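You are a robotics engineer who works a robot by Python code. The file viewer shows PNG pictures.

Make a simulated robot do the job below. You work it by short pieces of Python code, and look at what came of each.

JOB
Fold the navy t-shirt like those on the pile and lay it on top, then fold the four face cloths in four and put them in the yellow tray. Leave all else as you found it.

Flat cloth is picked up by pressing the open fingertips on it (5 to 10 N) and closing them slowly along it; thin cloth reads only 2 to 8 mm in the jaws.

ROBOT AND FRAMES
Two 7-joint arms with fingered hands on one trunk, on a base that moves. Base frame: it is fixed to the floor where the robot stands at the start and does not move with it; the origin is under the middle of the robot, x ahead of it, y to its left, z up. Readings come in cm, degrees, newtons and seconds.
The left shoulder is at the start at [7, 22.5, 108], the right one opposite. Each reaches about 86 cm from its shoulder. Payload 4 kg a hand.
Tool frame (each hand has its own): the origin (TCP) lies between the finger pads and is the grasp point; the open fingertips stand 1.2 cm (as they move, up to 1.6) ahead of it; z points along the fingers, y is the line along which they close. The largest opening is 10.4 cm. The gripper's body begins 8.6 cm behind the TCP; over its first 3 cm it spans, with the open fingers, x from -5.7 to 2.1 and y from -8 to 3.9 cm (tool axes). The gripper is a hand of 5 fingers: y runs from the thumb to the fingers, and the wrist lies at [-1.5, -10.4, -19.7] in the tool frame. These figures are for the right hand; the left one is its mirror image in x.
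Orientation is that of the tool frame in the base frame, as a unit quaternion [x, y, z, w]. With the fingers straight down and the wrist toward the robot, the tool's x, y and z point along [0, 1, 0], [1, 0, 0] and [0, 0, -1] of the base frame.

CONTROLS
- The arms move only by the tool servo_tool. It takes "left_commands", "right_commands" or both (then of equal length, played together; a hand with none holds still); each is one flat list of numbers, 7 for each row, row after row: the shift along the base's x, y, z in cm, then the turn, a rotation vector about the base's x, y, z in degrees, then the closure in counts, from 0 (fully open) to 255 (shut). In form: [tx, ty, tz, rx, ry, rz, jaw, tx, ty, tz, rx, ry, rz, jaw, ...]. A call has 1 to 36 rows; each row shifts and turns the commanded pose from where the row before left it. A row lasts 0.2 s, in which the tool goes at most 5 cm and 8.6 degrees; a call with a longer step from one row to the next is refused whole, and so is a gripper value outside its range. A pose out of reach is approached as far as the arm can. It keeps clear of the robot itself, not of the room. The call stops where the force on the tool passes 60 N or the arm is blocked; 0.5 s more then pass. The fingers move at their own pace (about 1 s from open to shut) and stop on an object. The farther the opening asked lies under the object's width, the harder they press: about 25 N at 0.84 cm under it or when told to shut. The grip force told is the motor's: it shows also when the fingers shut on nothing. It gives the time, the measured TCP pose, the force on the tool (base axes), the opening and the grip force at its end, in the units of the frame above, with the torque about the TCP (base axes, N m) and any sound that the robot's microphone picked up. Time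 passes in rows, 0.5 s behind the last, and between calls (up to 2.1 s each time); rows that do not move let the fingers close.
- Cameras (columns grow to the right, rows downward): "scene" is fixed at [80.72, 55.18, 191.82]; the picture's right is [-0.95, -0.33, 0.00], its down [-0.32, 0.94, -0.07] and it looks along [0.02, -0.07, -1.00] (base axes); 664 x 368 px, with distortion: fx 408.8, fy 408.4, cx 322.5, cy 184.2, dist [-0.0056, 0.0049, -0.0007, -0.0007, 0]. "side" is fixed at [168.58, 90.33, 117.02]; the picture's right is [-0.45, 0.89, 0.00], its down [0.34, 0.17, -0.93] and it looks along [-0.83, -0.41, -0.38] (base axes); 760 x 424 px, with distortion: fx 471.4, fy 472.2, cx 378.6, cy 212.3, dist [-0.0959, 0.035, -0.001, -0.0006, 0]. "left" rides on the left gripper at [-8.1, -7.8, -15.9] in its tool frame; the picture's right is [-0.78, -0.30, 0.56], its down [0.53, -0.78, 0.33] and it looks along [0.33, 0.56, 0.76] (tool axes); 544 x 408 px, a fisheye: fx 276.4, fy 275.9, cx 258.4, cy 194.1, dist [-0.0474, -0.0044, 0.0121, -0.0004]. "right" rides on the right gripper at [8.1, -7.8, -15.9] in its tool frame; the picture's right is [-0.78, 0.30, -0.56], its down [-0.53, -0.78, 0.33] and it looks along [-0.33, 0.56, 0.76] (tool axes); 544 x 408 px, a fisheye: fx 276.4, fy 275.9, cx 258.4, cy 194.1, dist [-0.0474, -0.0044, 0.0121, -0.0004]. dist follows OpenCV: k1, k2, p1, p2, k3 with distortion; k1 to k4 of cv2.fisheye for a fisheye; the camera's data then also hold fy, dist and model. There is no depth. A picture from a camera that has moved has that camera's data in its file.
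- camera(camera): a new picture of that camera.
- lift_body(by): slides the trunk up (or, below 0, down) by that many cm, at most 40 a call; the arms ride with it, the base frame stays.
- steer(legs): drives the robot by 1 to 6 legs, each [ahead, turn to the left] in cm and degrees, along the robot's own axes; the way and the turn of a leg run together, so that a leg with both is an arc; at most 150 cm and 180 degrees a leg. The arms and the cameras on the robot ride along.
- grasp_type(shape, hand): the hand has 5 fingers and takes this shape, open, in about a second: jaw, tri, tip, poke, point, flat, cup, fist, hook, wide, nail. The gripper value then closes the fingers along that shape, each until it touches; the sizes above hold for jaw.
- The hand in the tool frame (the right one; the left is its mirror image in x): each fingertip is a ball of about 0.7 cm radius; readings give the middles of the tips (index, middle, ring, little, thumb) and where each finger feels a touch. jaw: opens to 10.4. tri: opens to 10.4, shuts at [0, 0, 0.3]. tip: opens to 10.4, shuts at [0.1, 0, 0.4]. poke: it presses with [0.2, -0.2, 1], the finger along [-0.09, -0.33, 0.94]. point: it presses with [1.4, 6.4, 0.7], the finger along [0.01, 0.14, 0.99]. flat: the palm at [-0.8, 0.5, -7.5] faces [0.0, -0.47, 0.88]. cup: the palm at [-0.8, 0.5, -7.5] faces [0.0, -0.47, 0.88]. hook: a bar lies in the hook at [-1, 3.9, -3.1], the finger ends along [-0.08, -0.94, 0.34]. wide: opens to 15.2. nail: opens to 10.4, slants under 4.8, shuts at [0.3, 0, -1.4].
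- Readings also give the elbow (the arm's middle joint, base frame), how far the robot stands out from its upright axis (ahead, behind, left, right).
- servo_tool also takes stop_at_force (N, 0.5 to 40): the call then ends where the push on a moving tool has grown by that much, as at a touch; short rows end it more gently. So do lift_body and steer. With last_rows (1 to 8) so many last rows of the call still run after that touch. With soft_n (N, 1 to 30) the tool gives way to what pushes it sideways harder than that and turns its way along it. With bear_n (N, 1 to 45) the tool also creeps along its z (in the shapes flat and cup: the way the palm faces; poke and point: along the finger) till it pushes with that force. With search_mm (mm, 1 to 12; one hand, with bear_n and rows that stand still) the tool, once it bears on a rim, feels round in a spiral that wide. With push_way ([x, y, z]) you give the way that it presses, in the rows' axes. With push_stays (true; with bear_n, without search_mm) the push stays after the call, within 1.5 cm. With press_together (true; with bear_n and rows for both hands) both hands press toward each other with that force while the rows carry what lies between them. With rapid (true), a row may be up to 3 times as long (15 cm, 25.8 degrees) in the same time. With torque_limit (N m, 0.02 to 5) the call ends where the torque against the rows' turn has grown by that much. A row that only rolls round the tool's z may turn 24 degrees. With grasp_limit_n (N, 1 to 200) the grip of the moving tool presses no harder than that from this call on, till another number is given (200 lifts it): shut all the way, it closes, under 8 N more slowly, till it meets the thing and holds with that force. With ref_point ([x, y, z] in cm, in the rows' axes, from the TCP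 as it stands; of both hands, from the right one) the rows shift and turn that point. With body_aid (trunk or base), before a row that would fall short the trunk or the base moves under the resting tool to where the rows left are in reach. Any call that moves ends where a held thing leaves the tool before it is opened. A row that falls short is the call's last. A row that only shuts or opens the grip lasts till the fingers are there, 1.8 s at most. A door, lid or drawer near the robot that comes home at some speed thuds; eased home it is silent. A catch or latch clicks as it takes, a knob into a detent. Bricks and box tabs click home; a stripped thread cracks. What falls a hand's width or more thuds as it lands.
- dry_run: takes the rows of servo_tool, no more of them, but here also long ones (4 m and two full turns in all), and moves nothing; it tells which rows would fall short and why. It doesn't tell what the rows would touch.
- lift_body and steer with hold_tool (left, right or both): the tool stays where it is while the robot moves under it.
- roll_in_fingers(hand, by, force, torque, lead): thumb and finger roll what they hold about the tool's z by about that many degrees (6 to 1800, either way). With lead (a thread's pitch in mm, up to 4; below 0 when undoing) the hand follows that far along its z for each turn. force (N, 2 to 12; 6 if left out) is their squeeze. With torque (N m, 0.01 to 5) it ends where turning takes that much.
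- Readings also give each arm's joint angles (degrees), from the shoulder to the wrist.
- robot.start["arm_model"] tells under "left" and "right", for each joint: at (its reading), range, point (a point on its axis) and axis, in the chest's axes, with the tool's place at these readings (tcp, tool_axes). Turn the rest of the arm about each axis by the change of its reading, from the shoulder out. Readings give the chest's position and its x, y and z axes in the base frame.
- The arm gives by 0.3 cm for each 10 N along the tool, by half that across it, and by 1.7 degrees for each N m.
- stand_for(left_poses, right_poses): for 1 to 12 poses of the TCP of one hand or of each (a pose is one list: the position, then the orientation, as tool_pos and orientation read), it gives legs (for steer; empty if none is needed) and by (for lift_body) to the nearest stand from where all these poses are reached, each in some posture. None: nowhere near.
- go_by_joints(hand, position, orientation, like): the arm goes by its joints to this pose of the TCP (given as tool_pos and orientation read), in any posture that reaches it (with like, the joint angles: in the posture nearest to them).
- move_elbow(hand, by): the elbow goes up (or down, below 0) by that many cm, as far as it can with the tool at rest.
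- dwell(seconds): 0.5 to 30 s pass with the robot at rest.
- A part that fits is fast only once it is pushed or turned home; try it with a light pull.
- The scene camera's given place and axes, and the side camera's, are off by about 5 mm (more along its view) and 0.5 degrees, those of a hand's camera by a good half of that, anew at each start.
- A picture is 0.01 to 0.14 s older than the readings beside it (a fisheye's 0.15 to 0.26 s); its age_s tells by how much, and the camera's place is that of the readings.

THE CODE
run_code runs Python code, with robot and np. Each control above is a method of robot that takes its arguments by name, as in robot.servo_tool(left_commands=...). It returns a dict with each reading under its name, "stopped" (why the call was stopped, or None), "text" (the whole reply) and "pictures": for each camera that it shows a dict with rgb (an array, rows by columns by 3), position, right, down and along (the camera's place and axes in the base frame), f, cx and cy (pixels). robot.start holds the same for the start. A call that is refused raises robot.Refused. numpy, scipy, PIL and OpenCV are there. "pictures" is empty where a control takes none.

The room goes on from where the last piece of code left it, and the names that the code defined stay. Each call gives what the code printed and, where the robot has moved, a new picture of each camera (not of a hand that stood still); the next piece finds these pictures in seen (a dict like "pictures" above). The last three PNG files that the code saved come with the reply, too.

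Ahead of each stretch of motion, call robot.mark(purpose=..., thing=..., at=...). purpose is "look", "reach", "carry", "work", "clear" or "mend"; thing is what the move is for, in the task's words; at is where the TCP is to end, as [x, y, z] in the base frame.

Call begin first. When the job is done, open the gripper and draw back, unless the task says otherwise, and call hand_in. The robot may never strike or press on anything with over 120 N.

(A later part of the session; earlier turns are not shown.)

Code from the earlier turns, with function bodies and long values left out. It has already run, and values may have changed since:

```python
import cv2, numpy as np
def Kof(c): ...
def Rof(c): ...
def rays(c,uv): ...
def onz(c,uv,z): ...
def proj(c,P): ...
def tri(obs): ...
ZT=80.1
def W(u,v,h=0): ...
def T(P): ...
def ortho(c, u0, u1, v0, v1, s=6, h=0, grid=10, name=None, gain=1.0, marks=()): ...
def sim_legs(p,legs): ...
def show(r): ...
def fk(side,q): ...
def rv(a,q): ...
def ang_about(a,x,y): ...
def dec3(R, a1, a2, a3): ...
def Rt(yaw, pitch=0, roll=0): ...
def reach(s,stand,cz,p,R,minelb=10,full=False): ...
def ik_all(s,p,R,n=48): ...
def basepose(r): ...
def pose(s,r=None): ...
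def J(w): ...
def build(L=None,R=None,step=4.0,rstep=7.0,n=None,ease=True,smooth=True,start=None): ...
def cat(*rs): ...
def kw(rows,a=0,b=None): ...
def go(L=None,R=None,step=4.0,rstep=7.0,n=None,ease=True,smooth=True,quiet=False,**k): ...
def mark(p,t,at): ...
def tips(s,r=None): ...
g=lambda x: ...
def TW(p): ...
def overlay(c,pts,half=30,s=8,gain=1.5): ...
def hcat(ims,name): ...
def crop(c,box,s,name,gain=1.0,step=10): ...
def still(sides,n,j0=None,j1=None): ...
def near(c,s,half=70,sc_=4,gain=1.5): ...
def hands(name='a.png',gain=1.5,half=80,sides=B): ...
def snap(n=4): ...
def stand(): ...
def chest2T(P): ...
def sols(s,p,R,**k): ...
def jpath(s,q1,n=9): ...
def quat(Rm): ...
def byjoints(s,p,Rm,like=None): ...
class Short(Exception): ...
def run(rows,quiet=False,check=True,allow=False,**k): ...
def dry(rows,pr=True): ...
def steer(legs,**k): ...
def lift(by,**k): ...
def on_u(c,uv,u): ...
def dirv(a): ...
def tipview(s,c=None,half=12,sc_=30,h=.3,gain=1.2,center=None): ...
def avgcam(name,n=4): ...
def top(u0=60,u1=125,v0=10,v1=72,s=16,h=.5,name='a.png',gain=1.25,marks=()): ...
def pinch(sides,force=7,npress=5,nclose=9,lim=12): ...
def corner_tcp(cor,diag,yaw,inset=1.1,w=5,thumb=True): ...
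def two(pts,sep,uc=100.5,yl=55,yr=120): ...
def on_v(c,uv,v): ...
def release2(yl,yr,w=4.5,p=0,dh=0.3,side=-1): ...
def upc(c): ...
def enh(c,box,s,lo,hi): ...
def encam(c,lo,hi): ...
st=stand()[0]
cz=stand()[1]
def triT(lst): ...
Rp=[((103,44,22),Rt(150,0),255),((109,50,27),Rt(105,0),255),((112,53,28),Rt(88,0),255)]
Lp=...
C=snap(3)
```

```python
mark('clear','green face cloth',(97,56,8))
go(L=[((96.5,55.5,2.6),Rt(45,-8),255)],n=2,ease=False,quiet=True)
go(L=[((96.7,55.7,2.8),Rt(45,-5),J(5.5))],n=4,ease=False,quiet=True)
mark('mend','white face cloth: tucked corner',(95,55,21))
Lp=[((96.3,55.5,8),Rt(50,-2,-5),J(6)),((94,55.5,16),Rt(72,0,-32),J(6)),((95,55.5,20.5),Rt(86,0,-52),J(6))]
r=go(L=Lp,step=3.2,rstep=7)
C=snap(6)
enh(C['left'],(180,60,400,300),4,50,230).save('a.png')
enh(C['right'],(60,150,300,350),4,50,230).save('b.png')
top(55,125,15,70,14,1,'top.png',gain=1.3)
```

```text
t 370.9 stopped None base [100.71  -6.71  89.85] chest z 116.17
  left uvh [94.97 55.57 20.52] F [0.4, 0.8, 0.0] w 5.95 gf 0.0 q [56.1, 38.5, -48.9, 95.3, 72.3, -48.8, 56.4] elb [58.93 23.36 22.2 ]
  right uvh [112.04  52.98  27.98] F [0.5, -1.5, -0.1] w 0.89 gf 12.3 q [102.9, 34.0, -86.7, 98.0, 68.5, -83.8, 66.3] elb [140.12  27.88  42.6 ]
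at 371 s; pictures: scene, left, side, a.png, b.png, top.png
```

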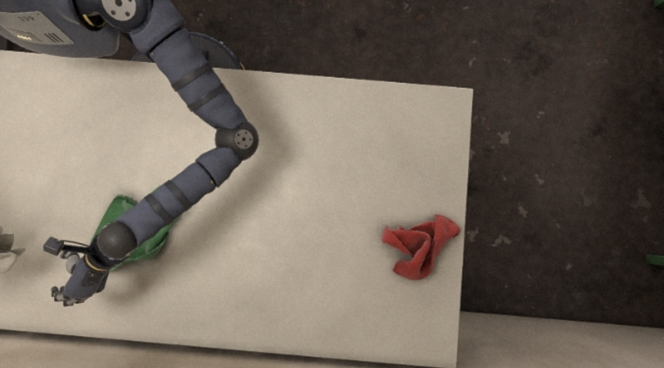

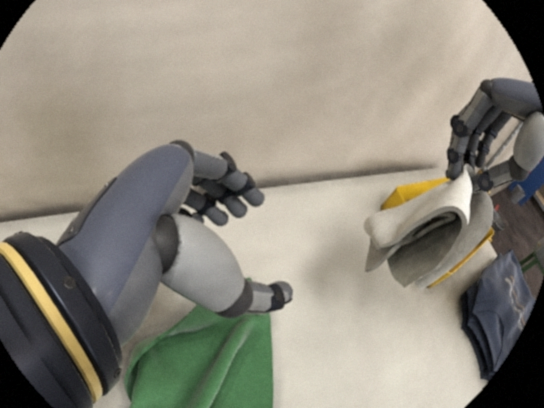

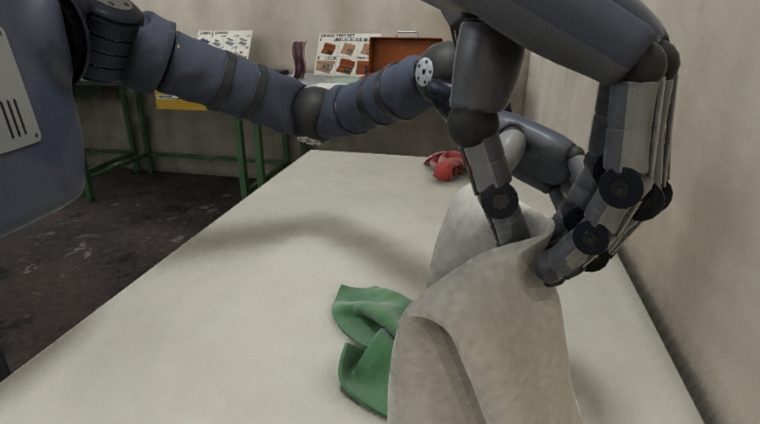

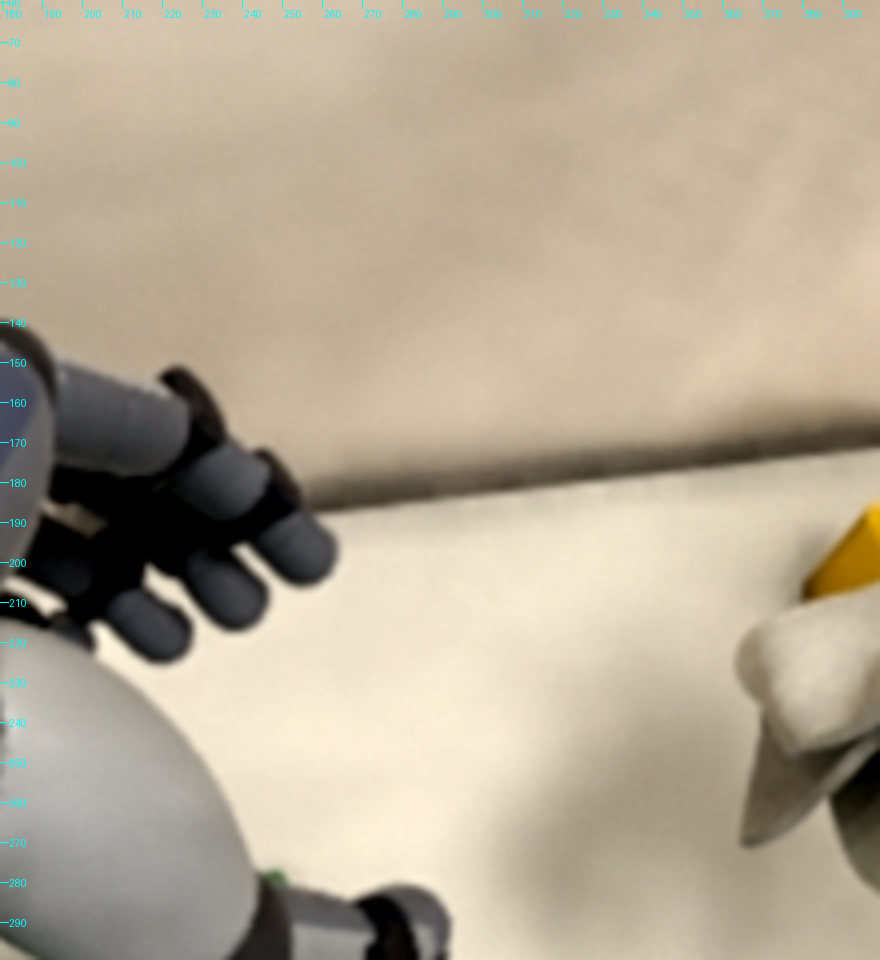

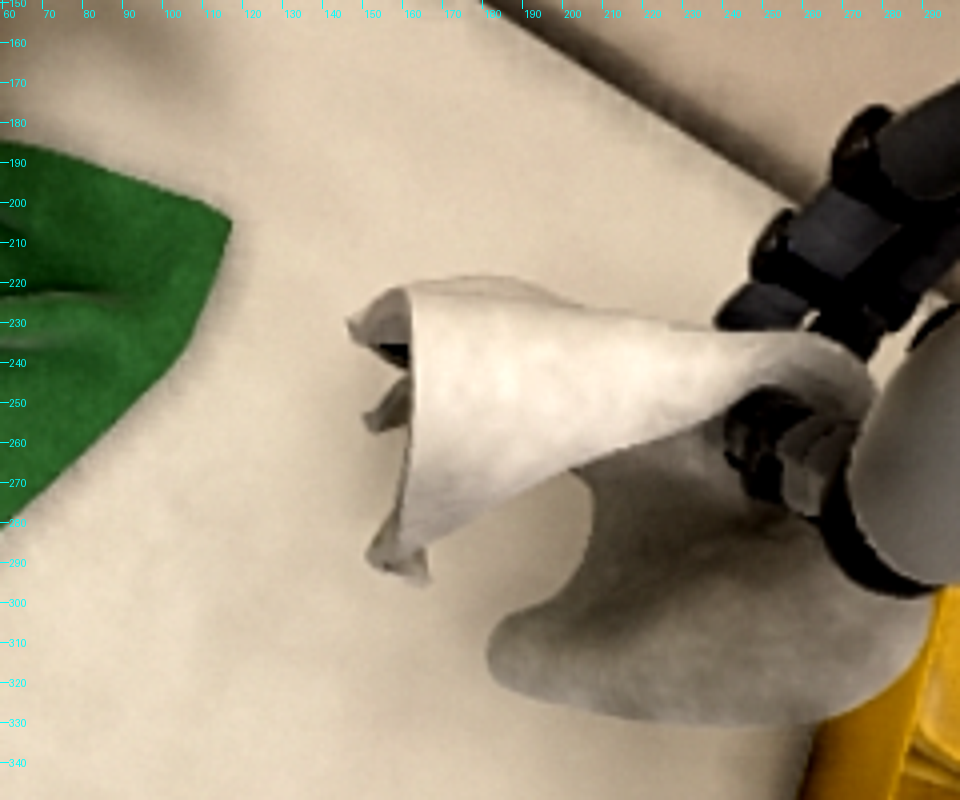

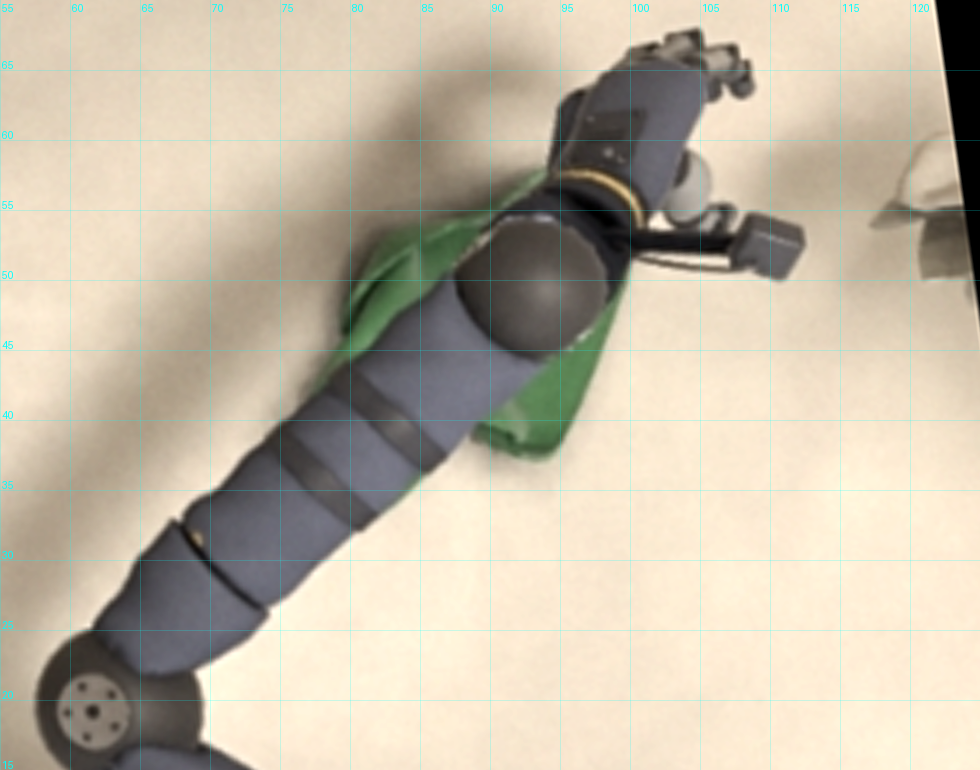

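```python
C=snap(10)
enh(C['left'],(355,160,505,300),8,40,220).save('a.png')
enh(C['right'],(135,205,215,305),10,40,220).save('b.png')
enh(C['scene'],(0,215,45,285),14,70,220).save('c.png')
print('inner corner',triT([(C['left'],(365,271)),(C['right'],(150,256))]))
print('crease top',triT([(C['left'],(378,248)),(C['right'],(146,230))]))
print('apex',triT([(C['left'],(466,214)),(C['right'],(162,223))]))
```

```text
inner corner (array([107.49,  51.78,  15.39]), [0.01, 0.01])
crease top (array([105.49,  52.49,  20.4 ]), [0.1, 0.1])
apex (array([105.31,  50.11,  29.55]), [0.48, 0.48])
at 371 s; pictures: a.png, b.png, c.png
```

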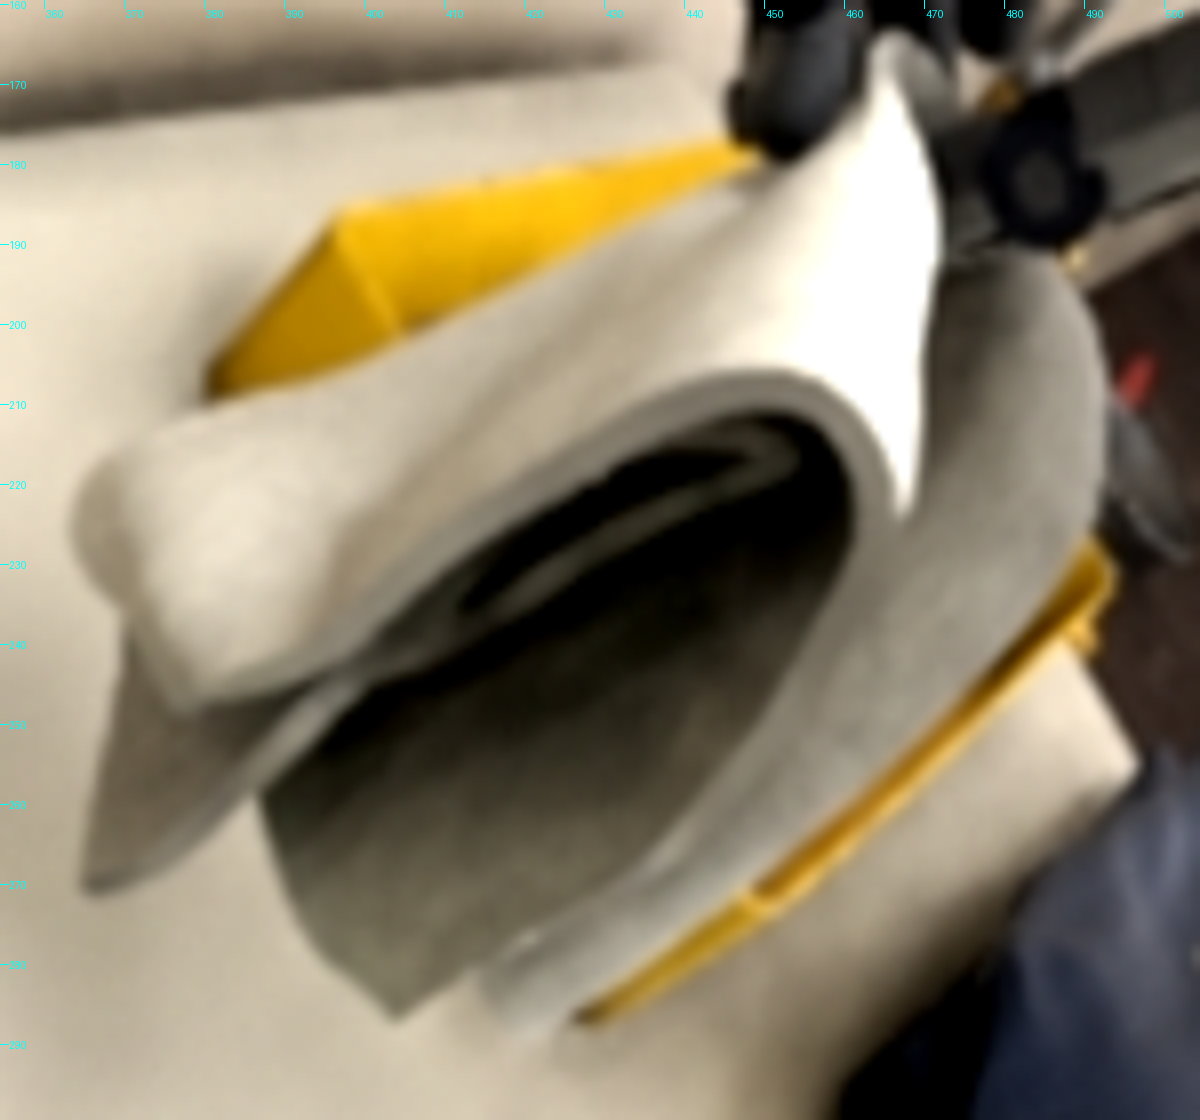

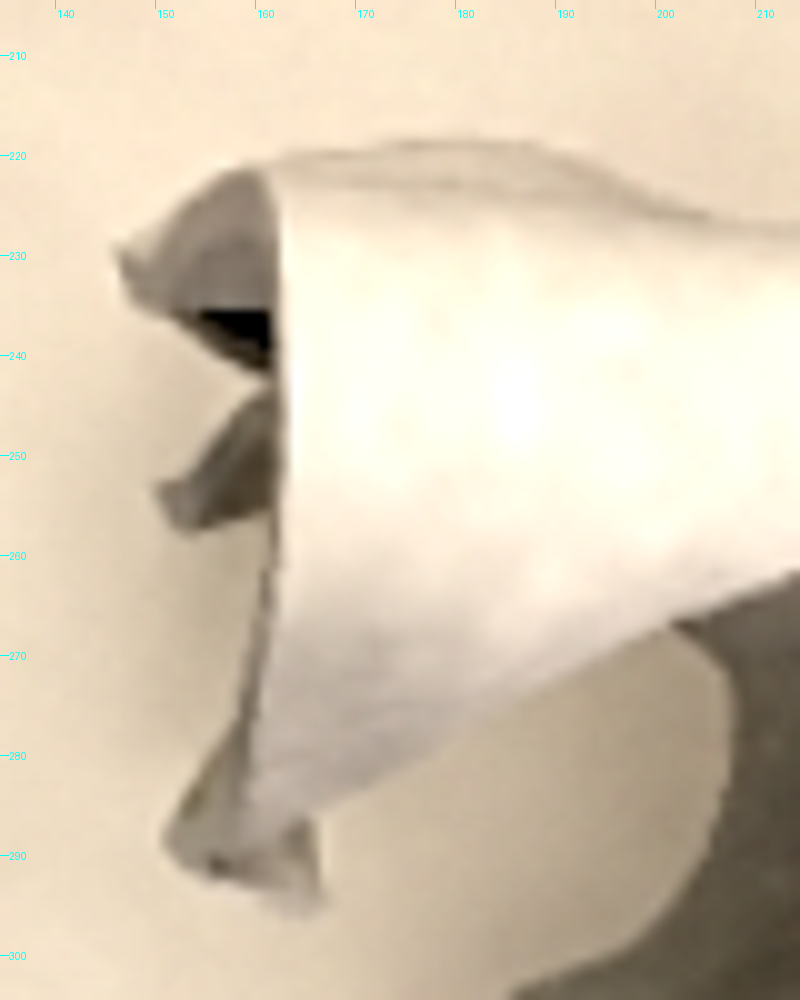

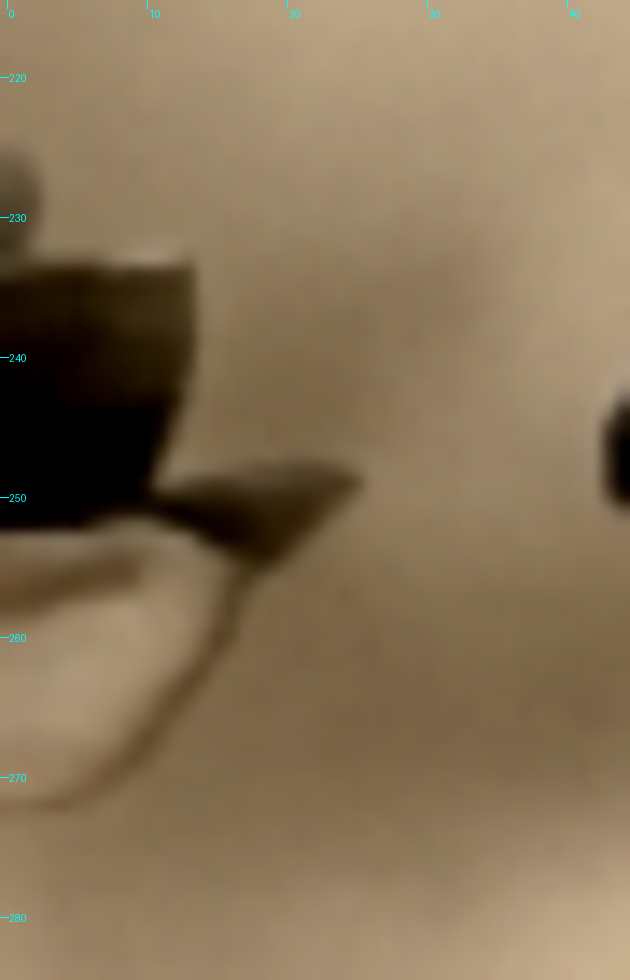

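```python
def tcp_for_thumb(pt,R,w): return np.array(pt)+R[:,1]*(w/2+.8)-R[:,2]*.25
Rm=Rt(86,0,-72)
p1=tcp_for_thumb((102.8,52.0,24.3),Rm,4); print(p1,reach('left',st,cz,p1,Rm),reach('left',st,cz,p1+[6,2,0],Rm),reach('left',st,cz,p1+[5,3,-11],Rm))
r=go(L=[(p1,Rm,J(4))],step=2.5)
C=snap(6); print(tips('left').round(1))
enh(C['left'],(220,150,440,330),5,40,220).save('a.png')
enh(C['right'],(70,160,240,320),6,40,220).save('b.png')
```

```text
[102.76  54.81  24.38] 49 53 49
t 372.5 stopped None base [100.72  -6.71  89.85] chest z 116.17
  left uvh [102.74  54.81  24.38] F [1.3, 2.0, -0.2] w 3.91 gf 0.0 q [50.8, 29.6, -45.2, 95.3, 72.0, -37.6, 63.5] elb [63.23 24.02 18.6 ]
  right uvh [112.05  52.98  27.99] F [2.0, -2.3, 0.7] w 0.89 gf 11.9 q [102.9, 34.0, -86.7, 98.0, 68.5, -83.8, 66.3] elb [140.12  27.88  42.6 ]
[[103.4  57.2  24.8]
 [103.   57.7  23.3]
 [102.   57.7  21.7]
 [100.5  58.   20.8]
 [102.8  52.4  24.3]]
at 372 s; pictures: scene, left, side, a.png, b.png
```

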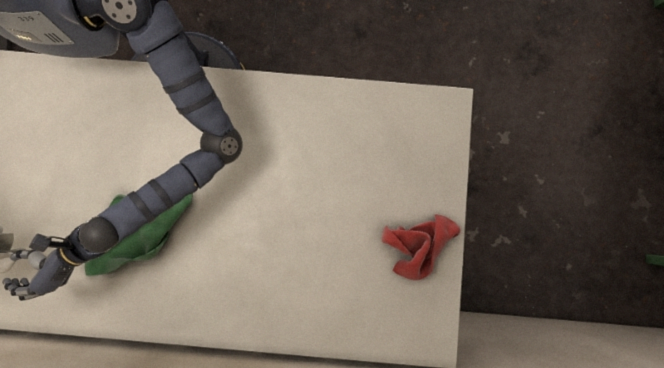

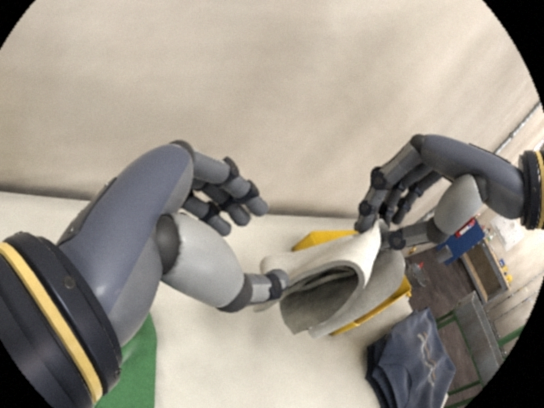

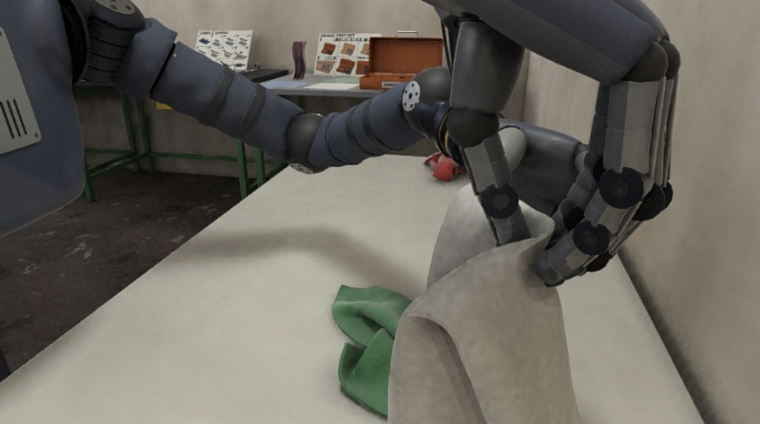

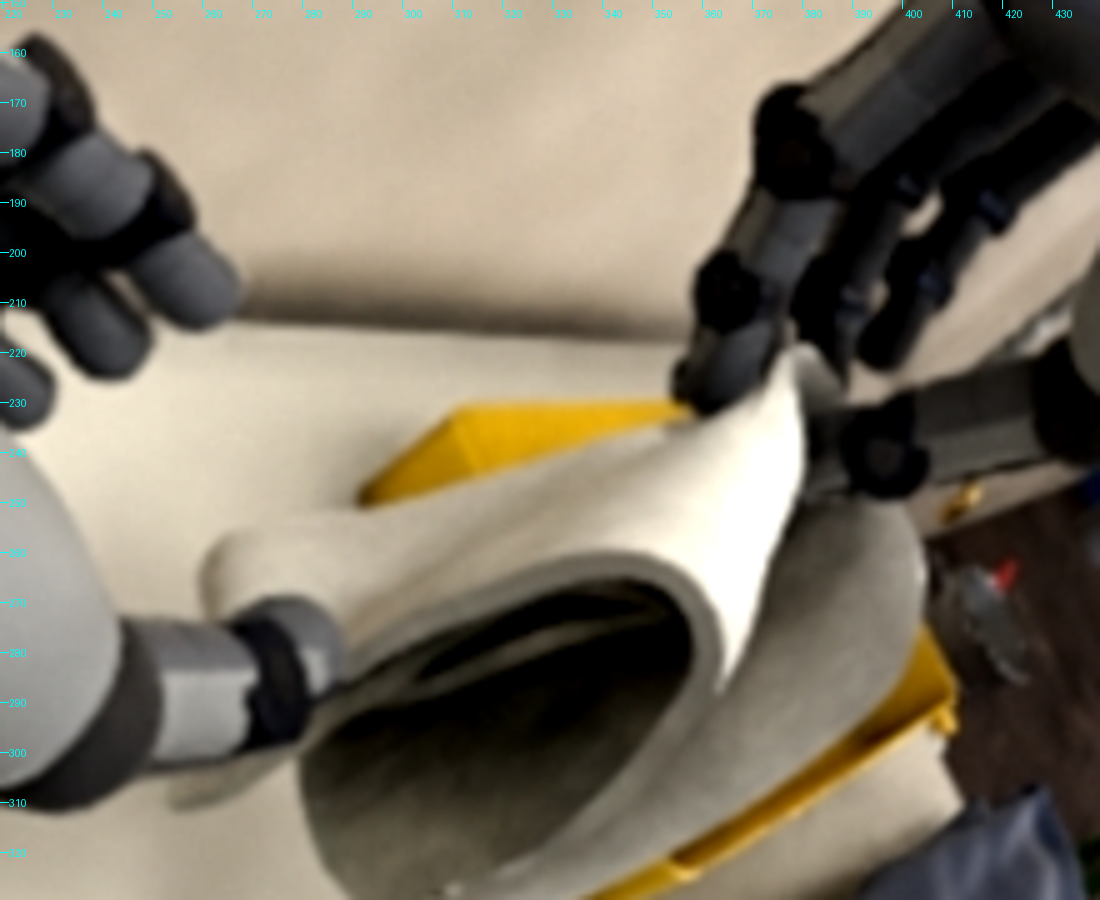

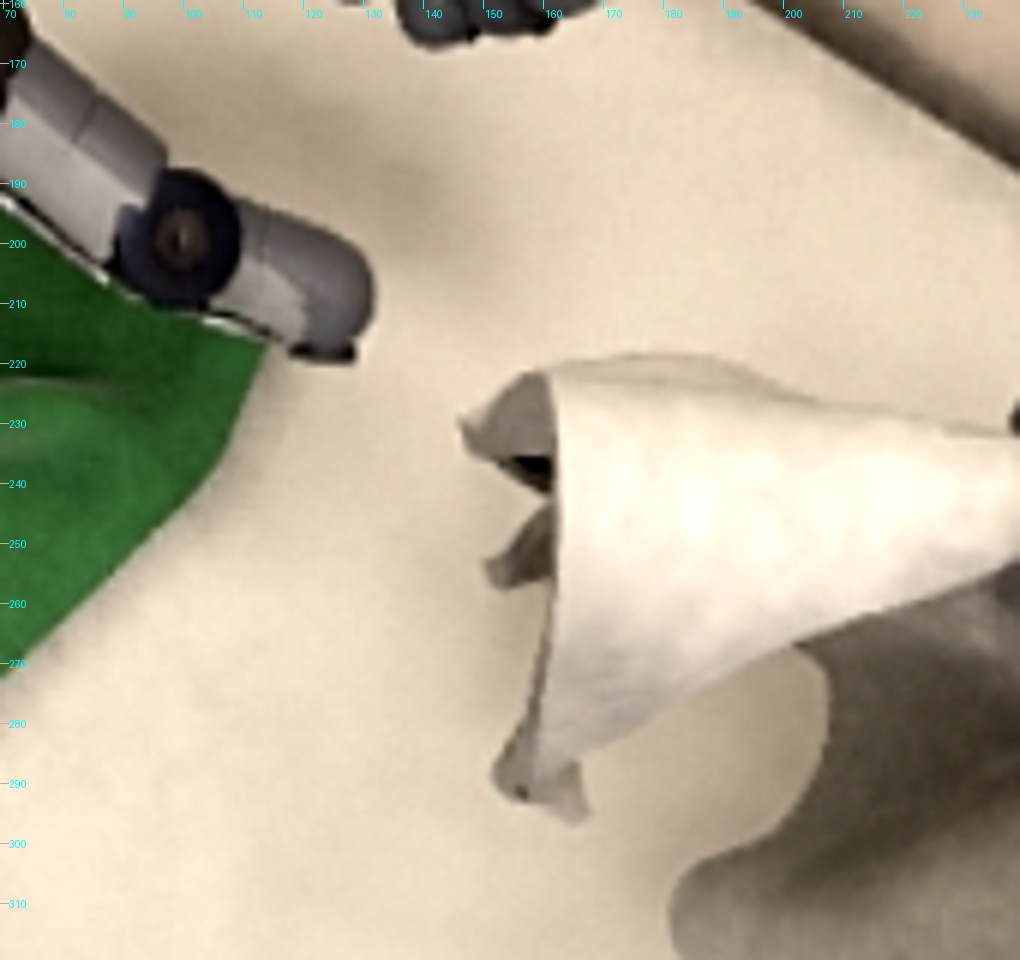

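```python
Lc=C['left']
for nm,pts,us in (('outer',[(350,263),(340,263),(330,265),(320,268),(310,273),(300,278),(292,283)],(105,105.7,106.4)),('inner',[(349,272),(338,273),(325,277),(312,283),(300,288),(288,294)],(106.5,107.3,108))):
    for u in us:
        P=on_u(Lc,pts,u); P=np.array(P)
        Pt=P if abs(P[0][0]-u)<.01 else T(P)
        print(nm,u,Pt[:,1:].round(1).tolist(), proj(C['right'],np.array([W(*p) for p in Pt])).round().tolist())
```

```text
outer 105 [[50.6, 28.8], [51.0, 28.1], [51.2, 27.4], [51.5, 26.6], [51.6, 25.6], [51.6, 24.6], [51.7, 23.7]] [[153.0, 223.0], [153.0, 221.0], [152.0, 220.0], [151.0, 221.0], [148.0, 223.0], [146.0, 225.0], [144.0, 228.0]]
outer 105.7 [[50.7, 28.4], [51.1, 27.7], [51.4, 26.9], [51.6, 26.1], [51.7, 25.1], [51.8, 24.0], [51.8, 23.1]] [[163.0, 229.0], [162.0, 226.0], [161.0, 225.0], [159.0, 225.0], [156.0, 227.0], [154.0, 230.0], [151.0, 232.0]]
outer 106.4 [[50.8, 28.0], [51.3, 27.3], [51.5, 26.5], [51.8, 25.6], [51.9, 24.6], [52.0, 23.5], [52.0, 22.5]] [[172.0, 234.0], [171.0, 231.0], [169.0, 230.0], [167.0, 230.0], [164.0, 232.0], [161.0, 234.0], [158.0, 236.0]]
inner 106.5 [[50.3, 27.6], [50.7, 26.8], [51.0, 25.6], [51.1, 24.3], [51.3, 23.0], [51.4, 21.5]] [[168.0, 243.0], [167.0, 241.0], [164.0, 240.0], [160.0, 242.0], [157.0, 243.0], [153.0, 245.0]]
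inner 107.3 [[50.5, 27.1], [50.9, 26.3], [51.1, 25.0], [51.3, 23.6], [51.5, 22.3], [51.5, 20.8]] [[177.0, 249.0], [176.0, 246.0], [172.0, 245.0], [168.0, 247.0], [164.0, 248.0], [160.0, 249.0]]
inner 108 [[50.6, 26.7], [51.0, 25.8], [51.3, 24.6], [51.4, 23.1], [51.6, 21.7], [51.7, 20.1]] [[185.0, 253.0], [183.0, 250.0], [179.0, 249.0], [174.0, 250.0], [170.0, 251.0], [165.0, 253.0]]
at 372 s; pictures: none, as the robot has not moved
```

```python
Rm=Rt(88,0,-72); w=4
way=[(104.6,50.4,24.5),(106.3,50.6,24.5),(106.6,52.0,24.4),(106.9,53.2,24.2),(108.9,54.0,23.6)]
r=go(L=[(tcp_for_thumb(p,Rm,w),Rm,J(w)) for p in way],step=1.1)
C=snap(5); print(tips('left').round(1))
enh(C['left'],(200,170,400,340),5,40,220).save('a.png')
enh(C['right'],(90,140,260,320),5,40,220).save('b.png')
```

```text
t 375.0 stopped None base [100.72  -6.71  89.85] chest z 116.08
  left uvh [108.79  56.75  23.7 ] F [0.7, 0.7, 0.3] w 3.86 gf 0.0 q [53.1, 20.2, -48.4, 88.9, 60.9, -35.7, 70.7] elb [68.35 26.34 18.1 ]
  right uvh [112.05  52.98  27.99] F [0.2, -0.6, -0.1] w 0.89 gf 11.4 q [103.0, 34.0, -86.6, 97.9, 68.5, -83.9, 66.2] elb [140.12  27.88  42.5 ]
[[109.4  59.4  24.2]
 [108.9  59.5  22.6]
 [108.   59.6  21. ]
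 [106.4  59.9  20.1]
 [109.   53.9  23.6]]
at 376 s; pictures: scene, left, side, a.png, b.png
```

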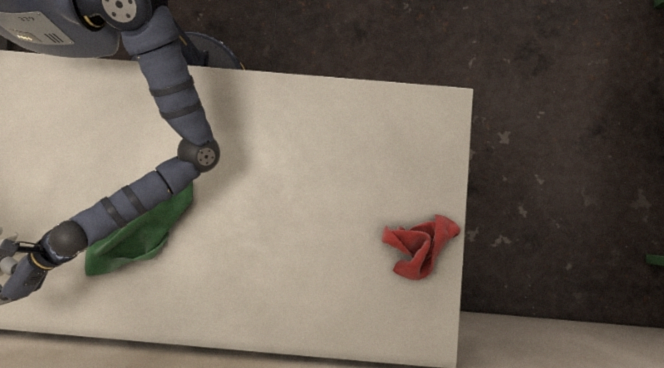

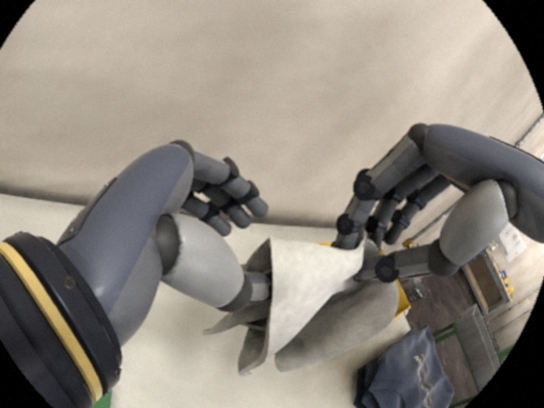

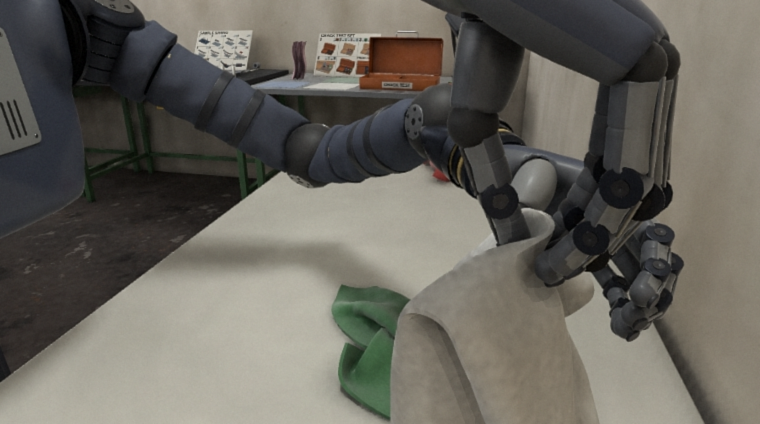

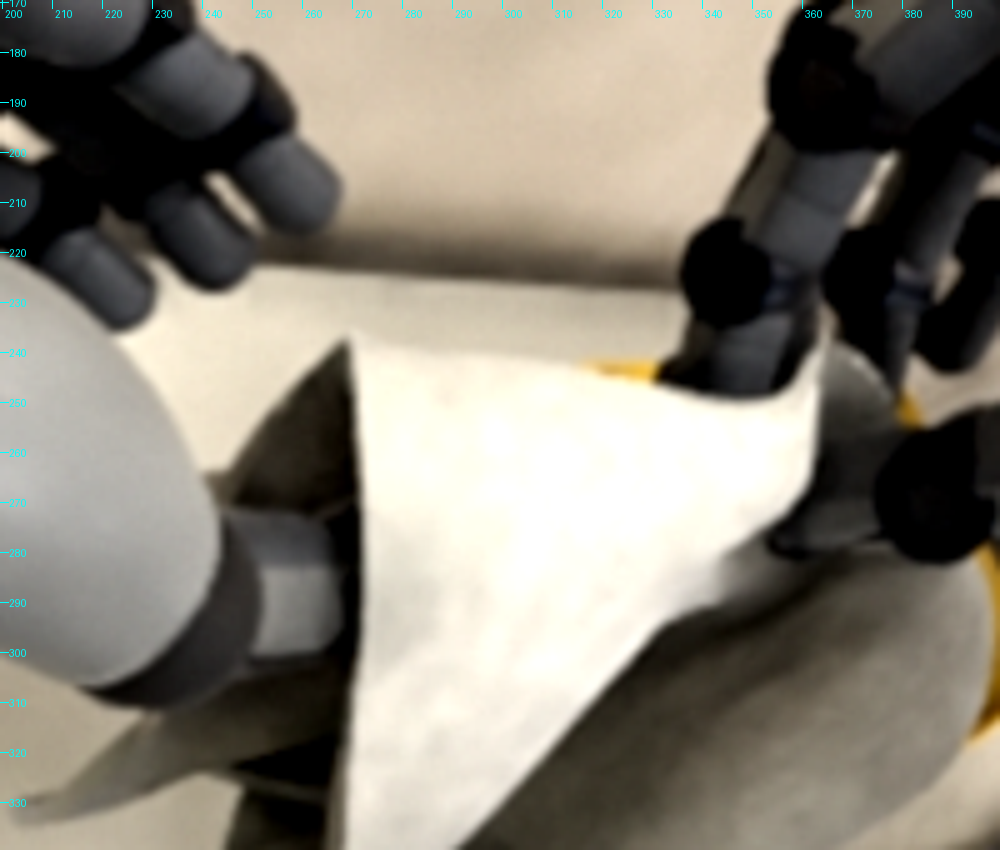

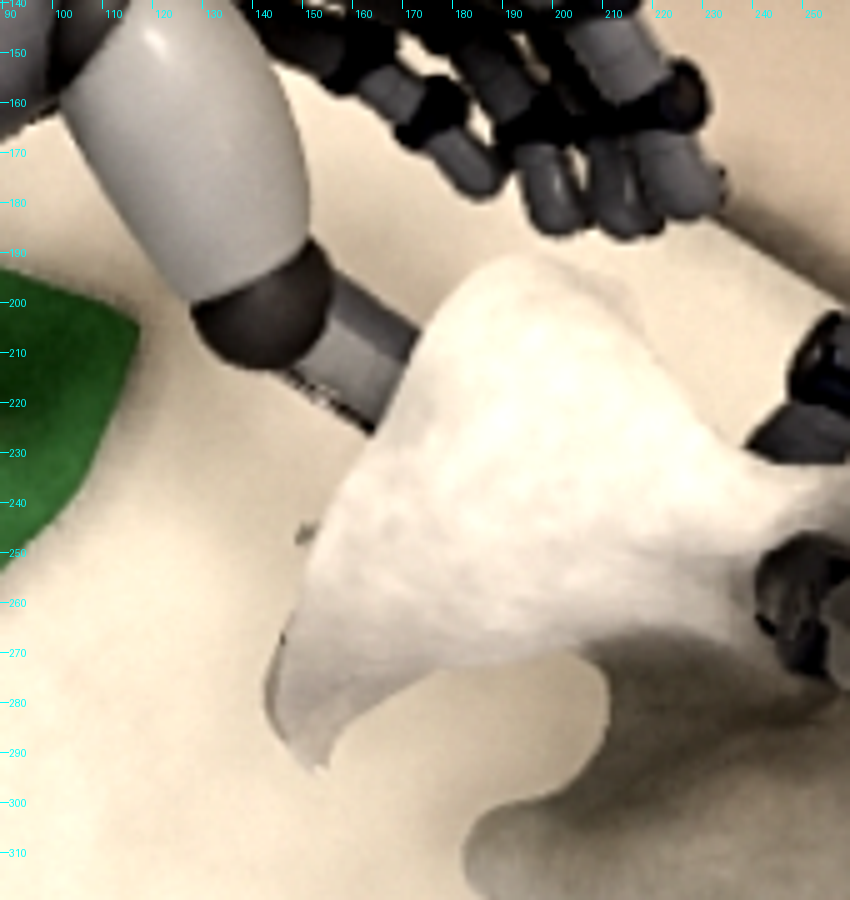

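```python
way=[((109.3,54.4,21.5),3.2),((109.0,55.0,18.5),2.2),((108.0,55.8,15.0),1.8),((106.0,56.5,11.8),1.8),((101,56.5,11.5),3.5)]
r=go(L=[(tcp_for_thumb(p,Rm,w),Rm,J(w)) for p,w in way],step=1.5)
C=snap(5); print(tips('left').round(1))
enh(C['left'],(280,120,520,340),4,40,220).save('a.png')
enh(C['right'],(90,160,300,345),5,40,220).save('b.png')
```

```text
t 378.7 stopped None base [100.71  -6.71  89.85] chest z 116.15
  left uvh [100.79  59.08  11.48] F [1.6, 1.4, 0.2] w 3.41 gf 0.1 q [43.9, 25.1, -47.0, 75.9, 92.6, -28.3, 30.7] elb [65.62 22.49 15.1 ]
  right uvh [112.05  52.99  27.99] F [0.1, -1.2, 0.6] w 0.89 gf 12.3 q [103.0, 34.0, -86.7, 98.0, 68.5, -83.8, 66.3] elb [140.12  27.88  42.59]
[[101.4  61.4  11.9]
 [101.   61.6  10.3]
 [100.   61.6   8.8]
 [ 98.5  61.8   7.7]
 [101.   56.6  11.4]]
at 381 s; pictures: scene, left, side, a.png, b.png
```

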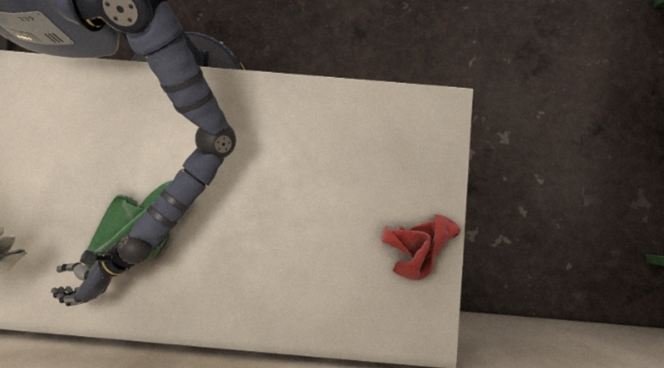

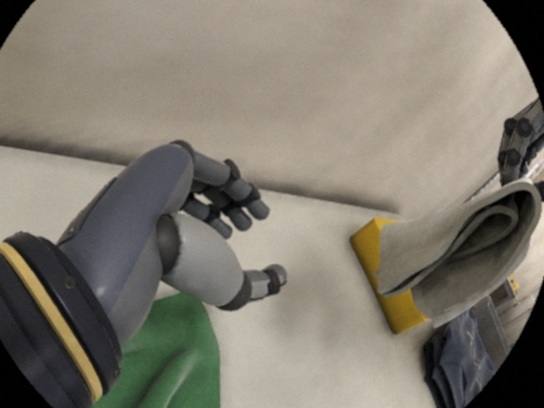

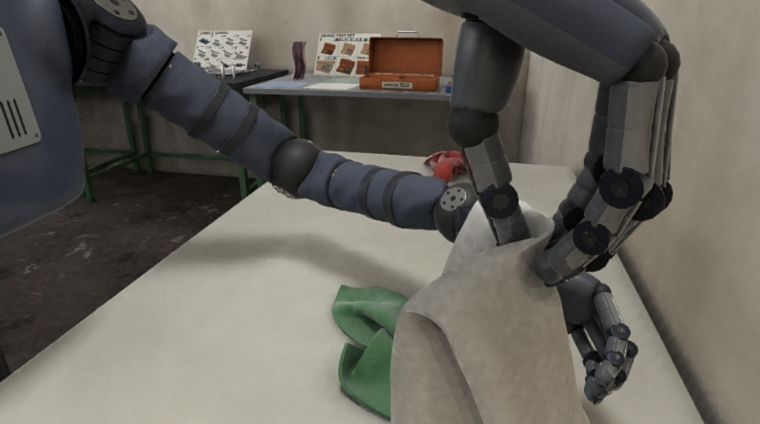

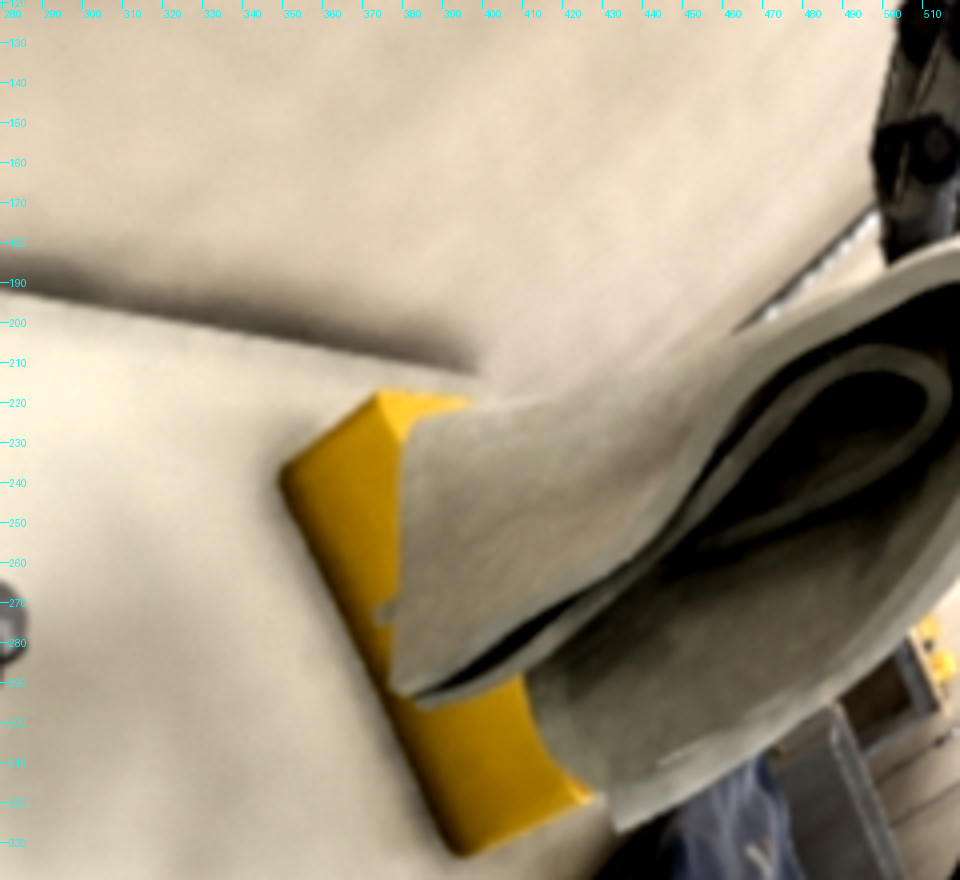

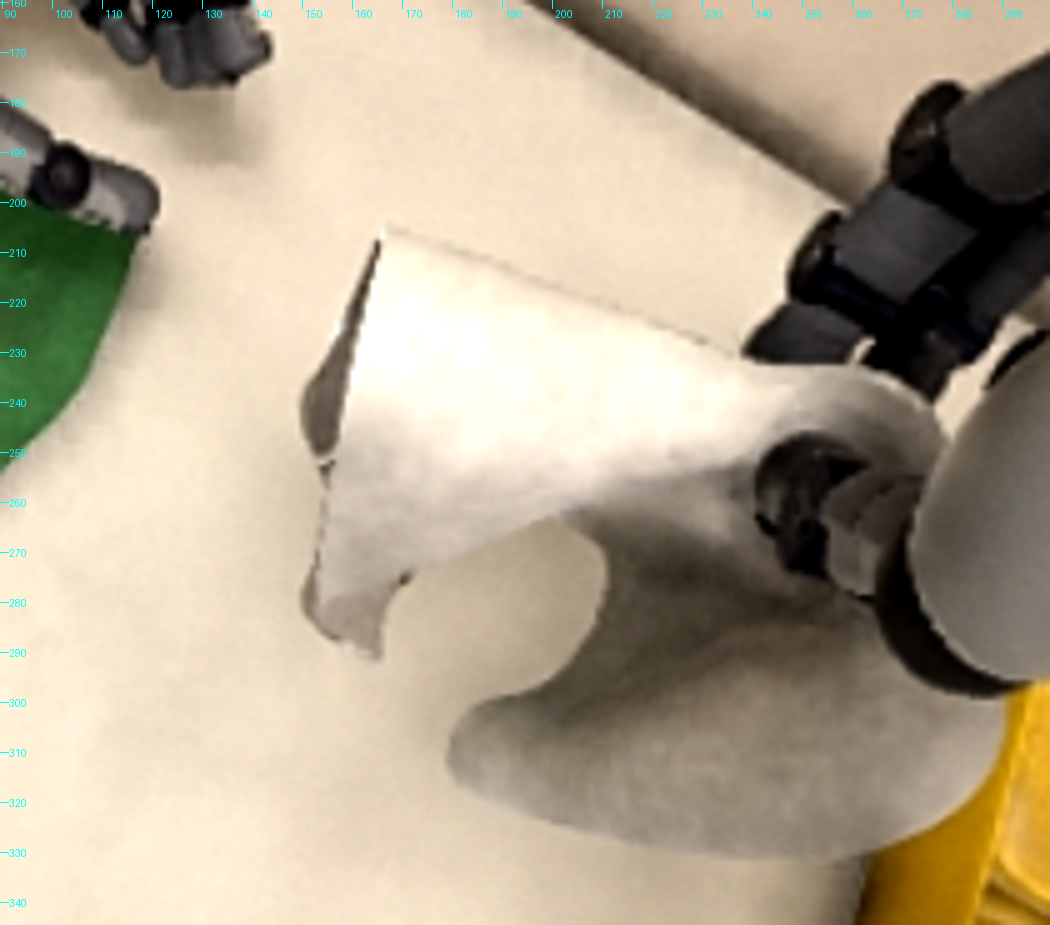

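```python
print(T(onz(C['side'],[(341,285),(374,287),(332,302),(347,343)],ZT+.6)).round(1))
Rp=[((135,55,26),Rt(50,10,-3),255),((160,55.6,24),Rt(12,26,-7),255),((174,55.6,23),Rt(0,36,-8),255),((175.5,55.6,17.5),Rt(0,38,-8),255),((168.5,55.6,14.5),Rt(0,30,-7),255),((162.5,55.6,10),Rt(0,25,-5),255),((159,55.6,6.3),Rt(0,22,-2),255),((156.3,55.6,3.3),Rt(0,20,0),255)]
print([reach('right',st,cz,p,R) for p,R,j in Rp])
print([reach('left',st,cz,(75,37,h),Rt(y,3)) for h in (2,10) for y in (50,70,90,110)])
top(55,125,15,70,14,1,'top.png',gain=1.3)
ortho(C['right'],128,180,38,74,s=20,h=1,grid=5,name='a.png',gain=1.2)
ortho(C['right'],128,180,38,74,s=20,h=6.8,grid=5,name='b.png',gain=1.2)
```

```text
[[74.5 31.9  0.6]
 [74.  36.8  0.6]
 [79.1 32.   0.6]
 [87.4 36.5  0.6]]
[31, 34, -1, -1, 28, 37, 34, 34]
[22, 16, 12, 11, 16, 10, 6, 5]
at 381 s; pictures: top.png, a.png, b.png
```

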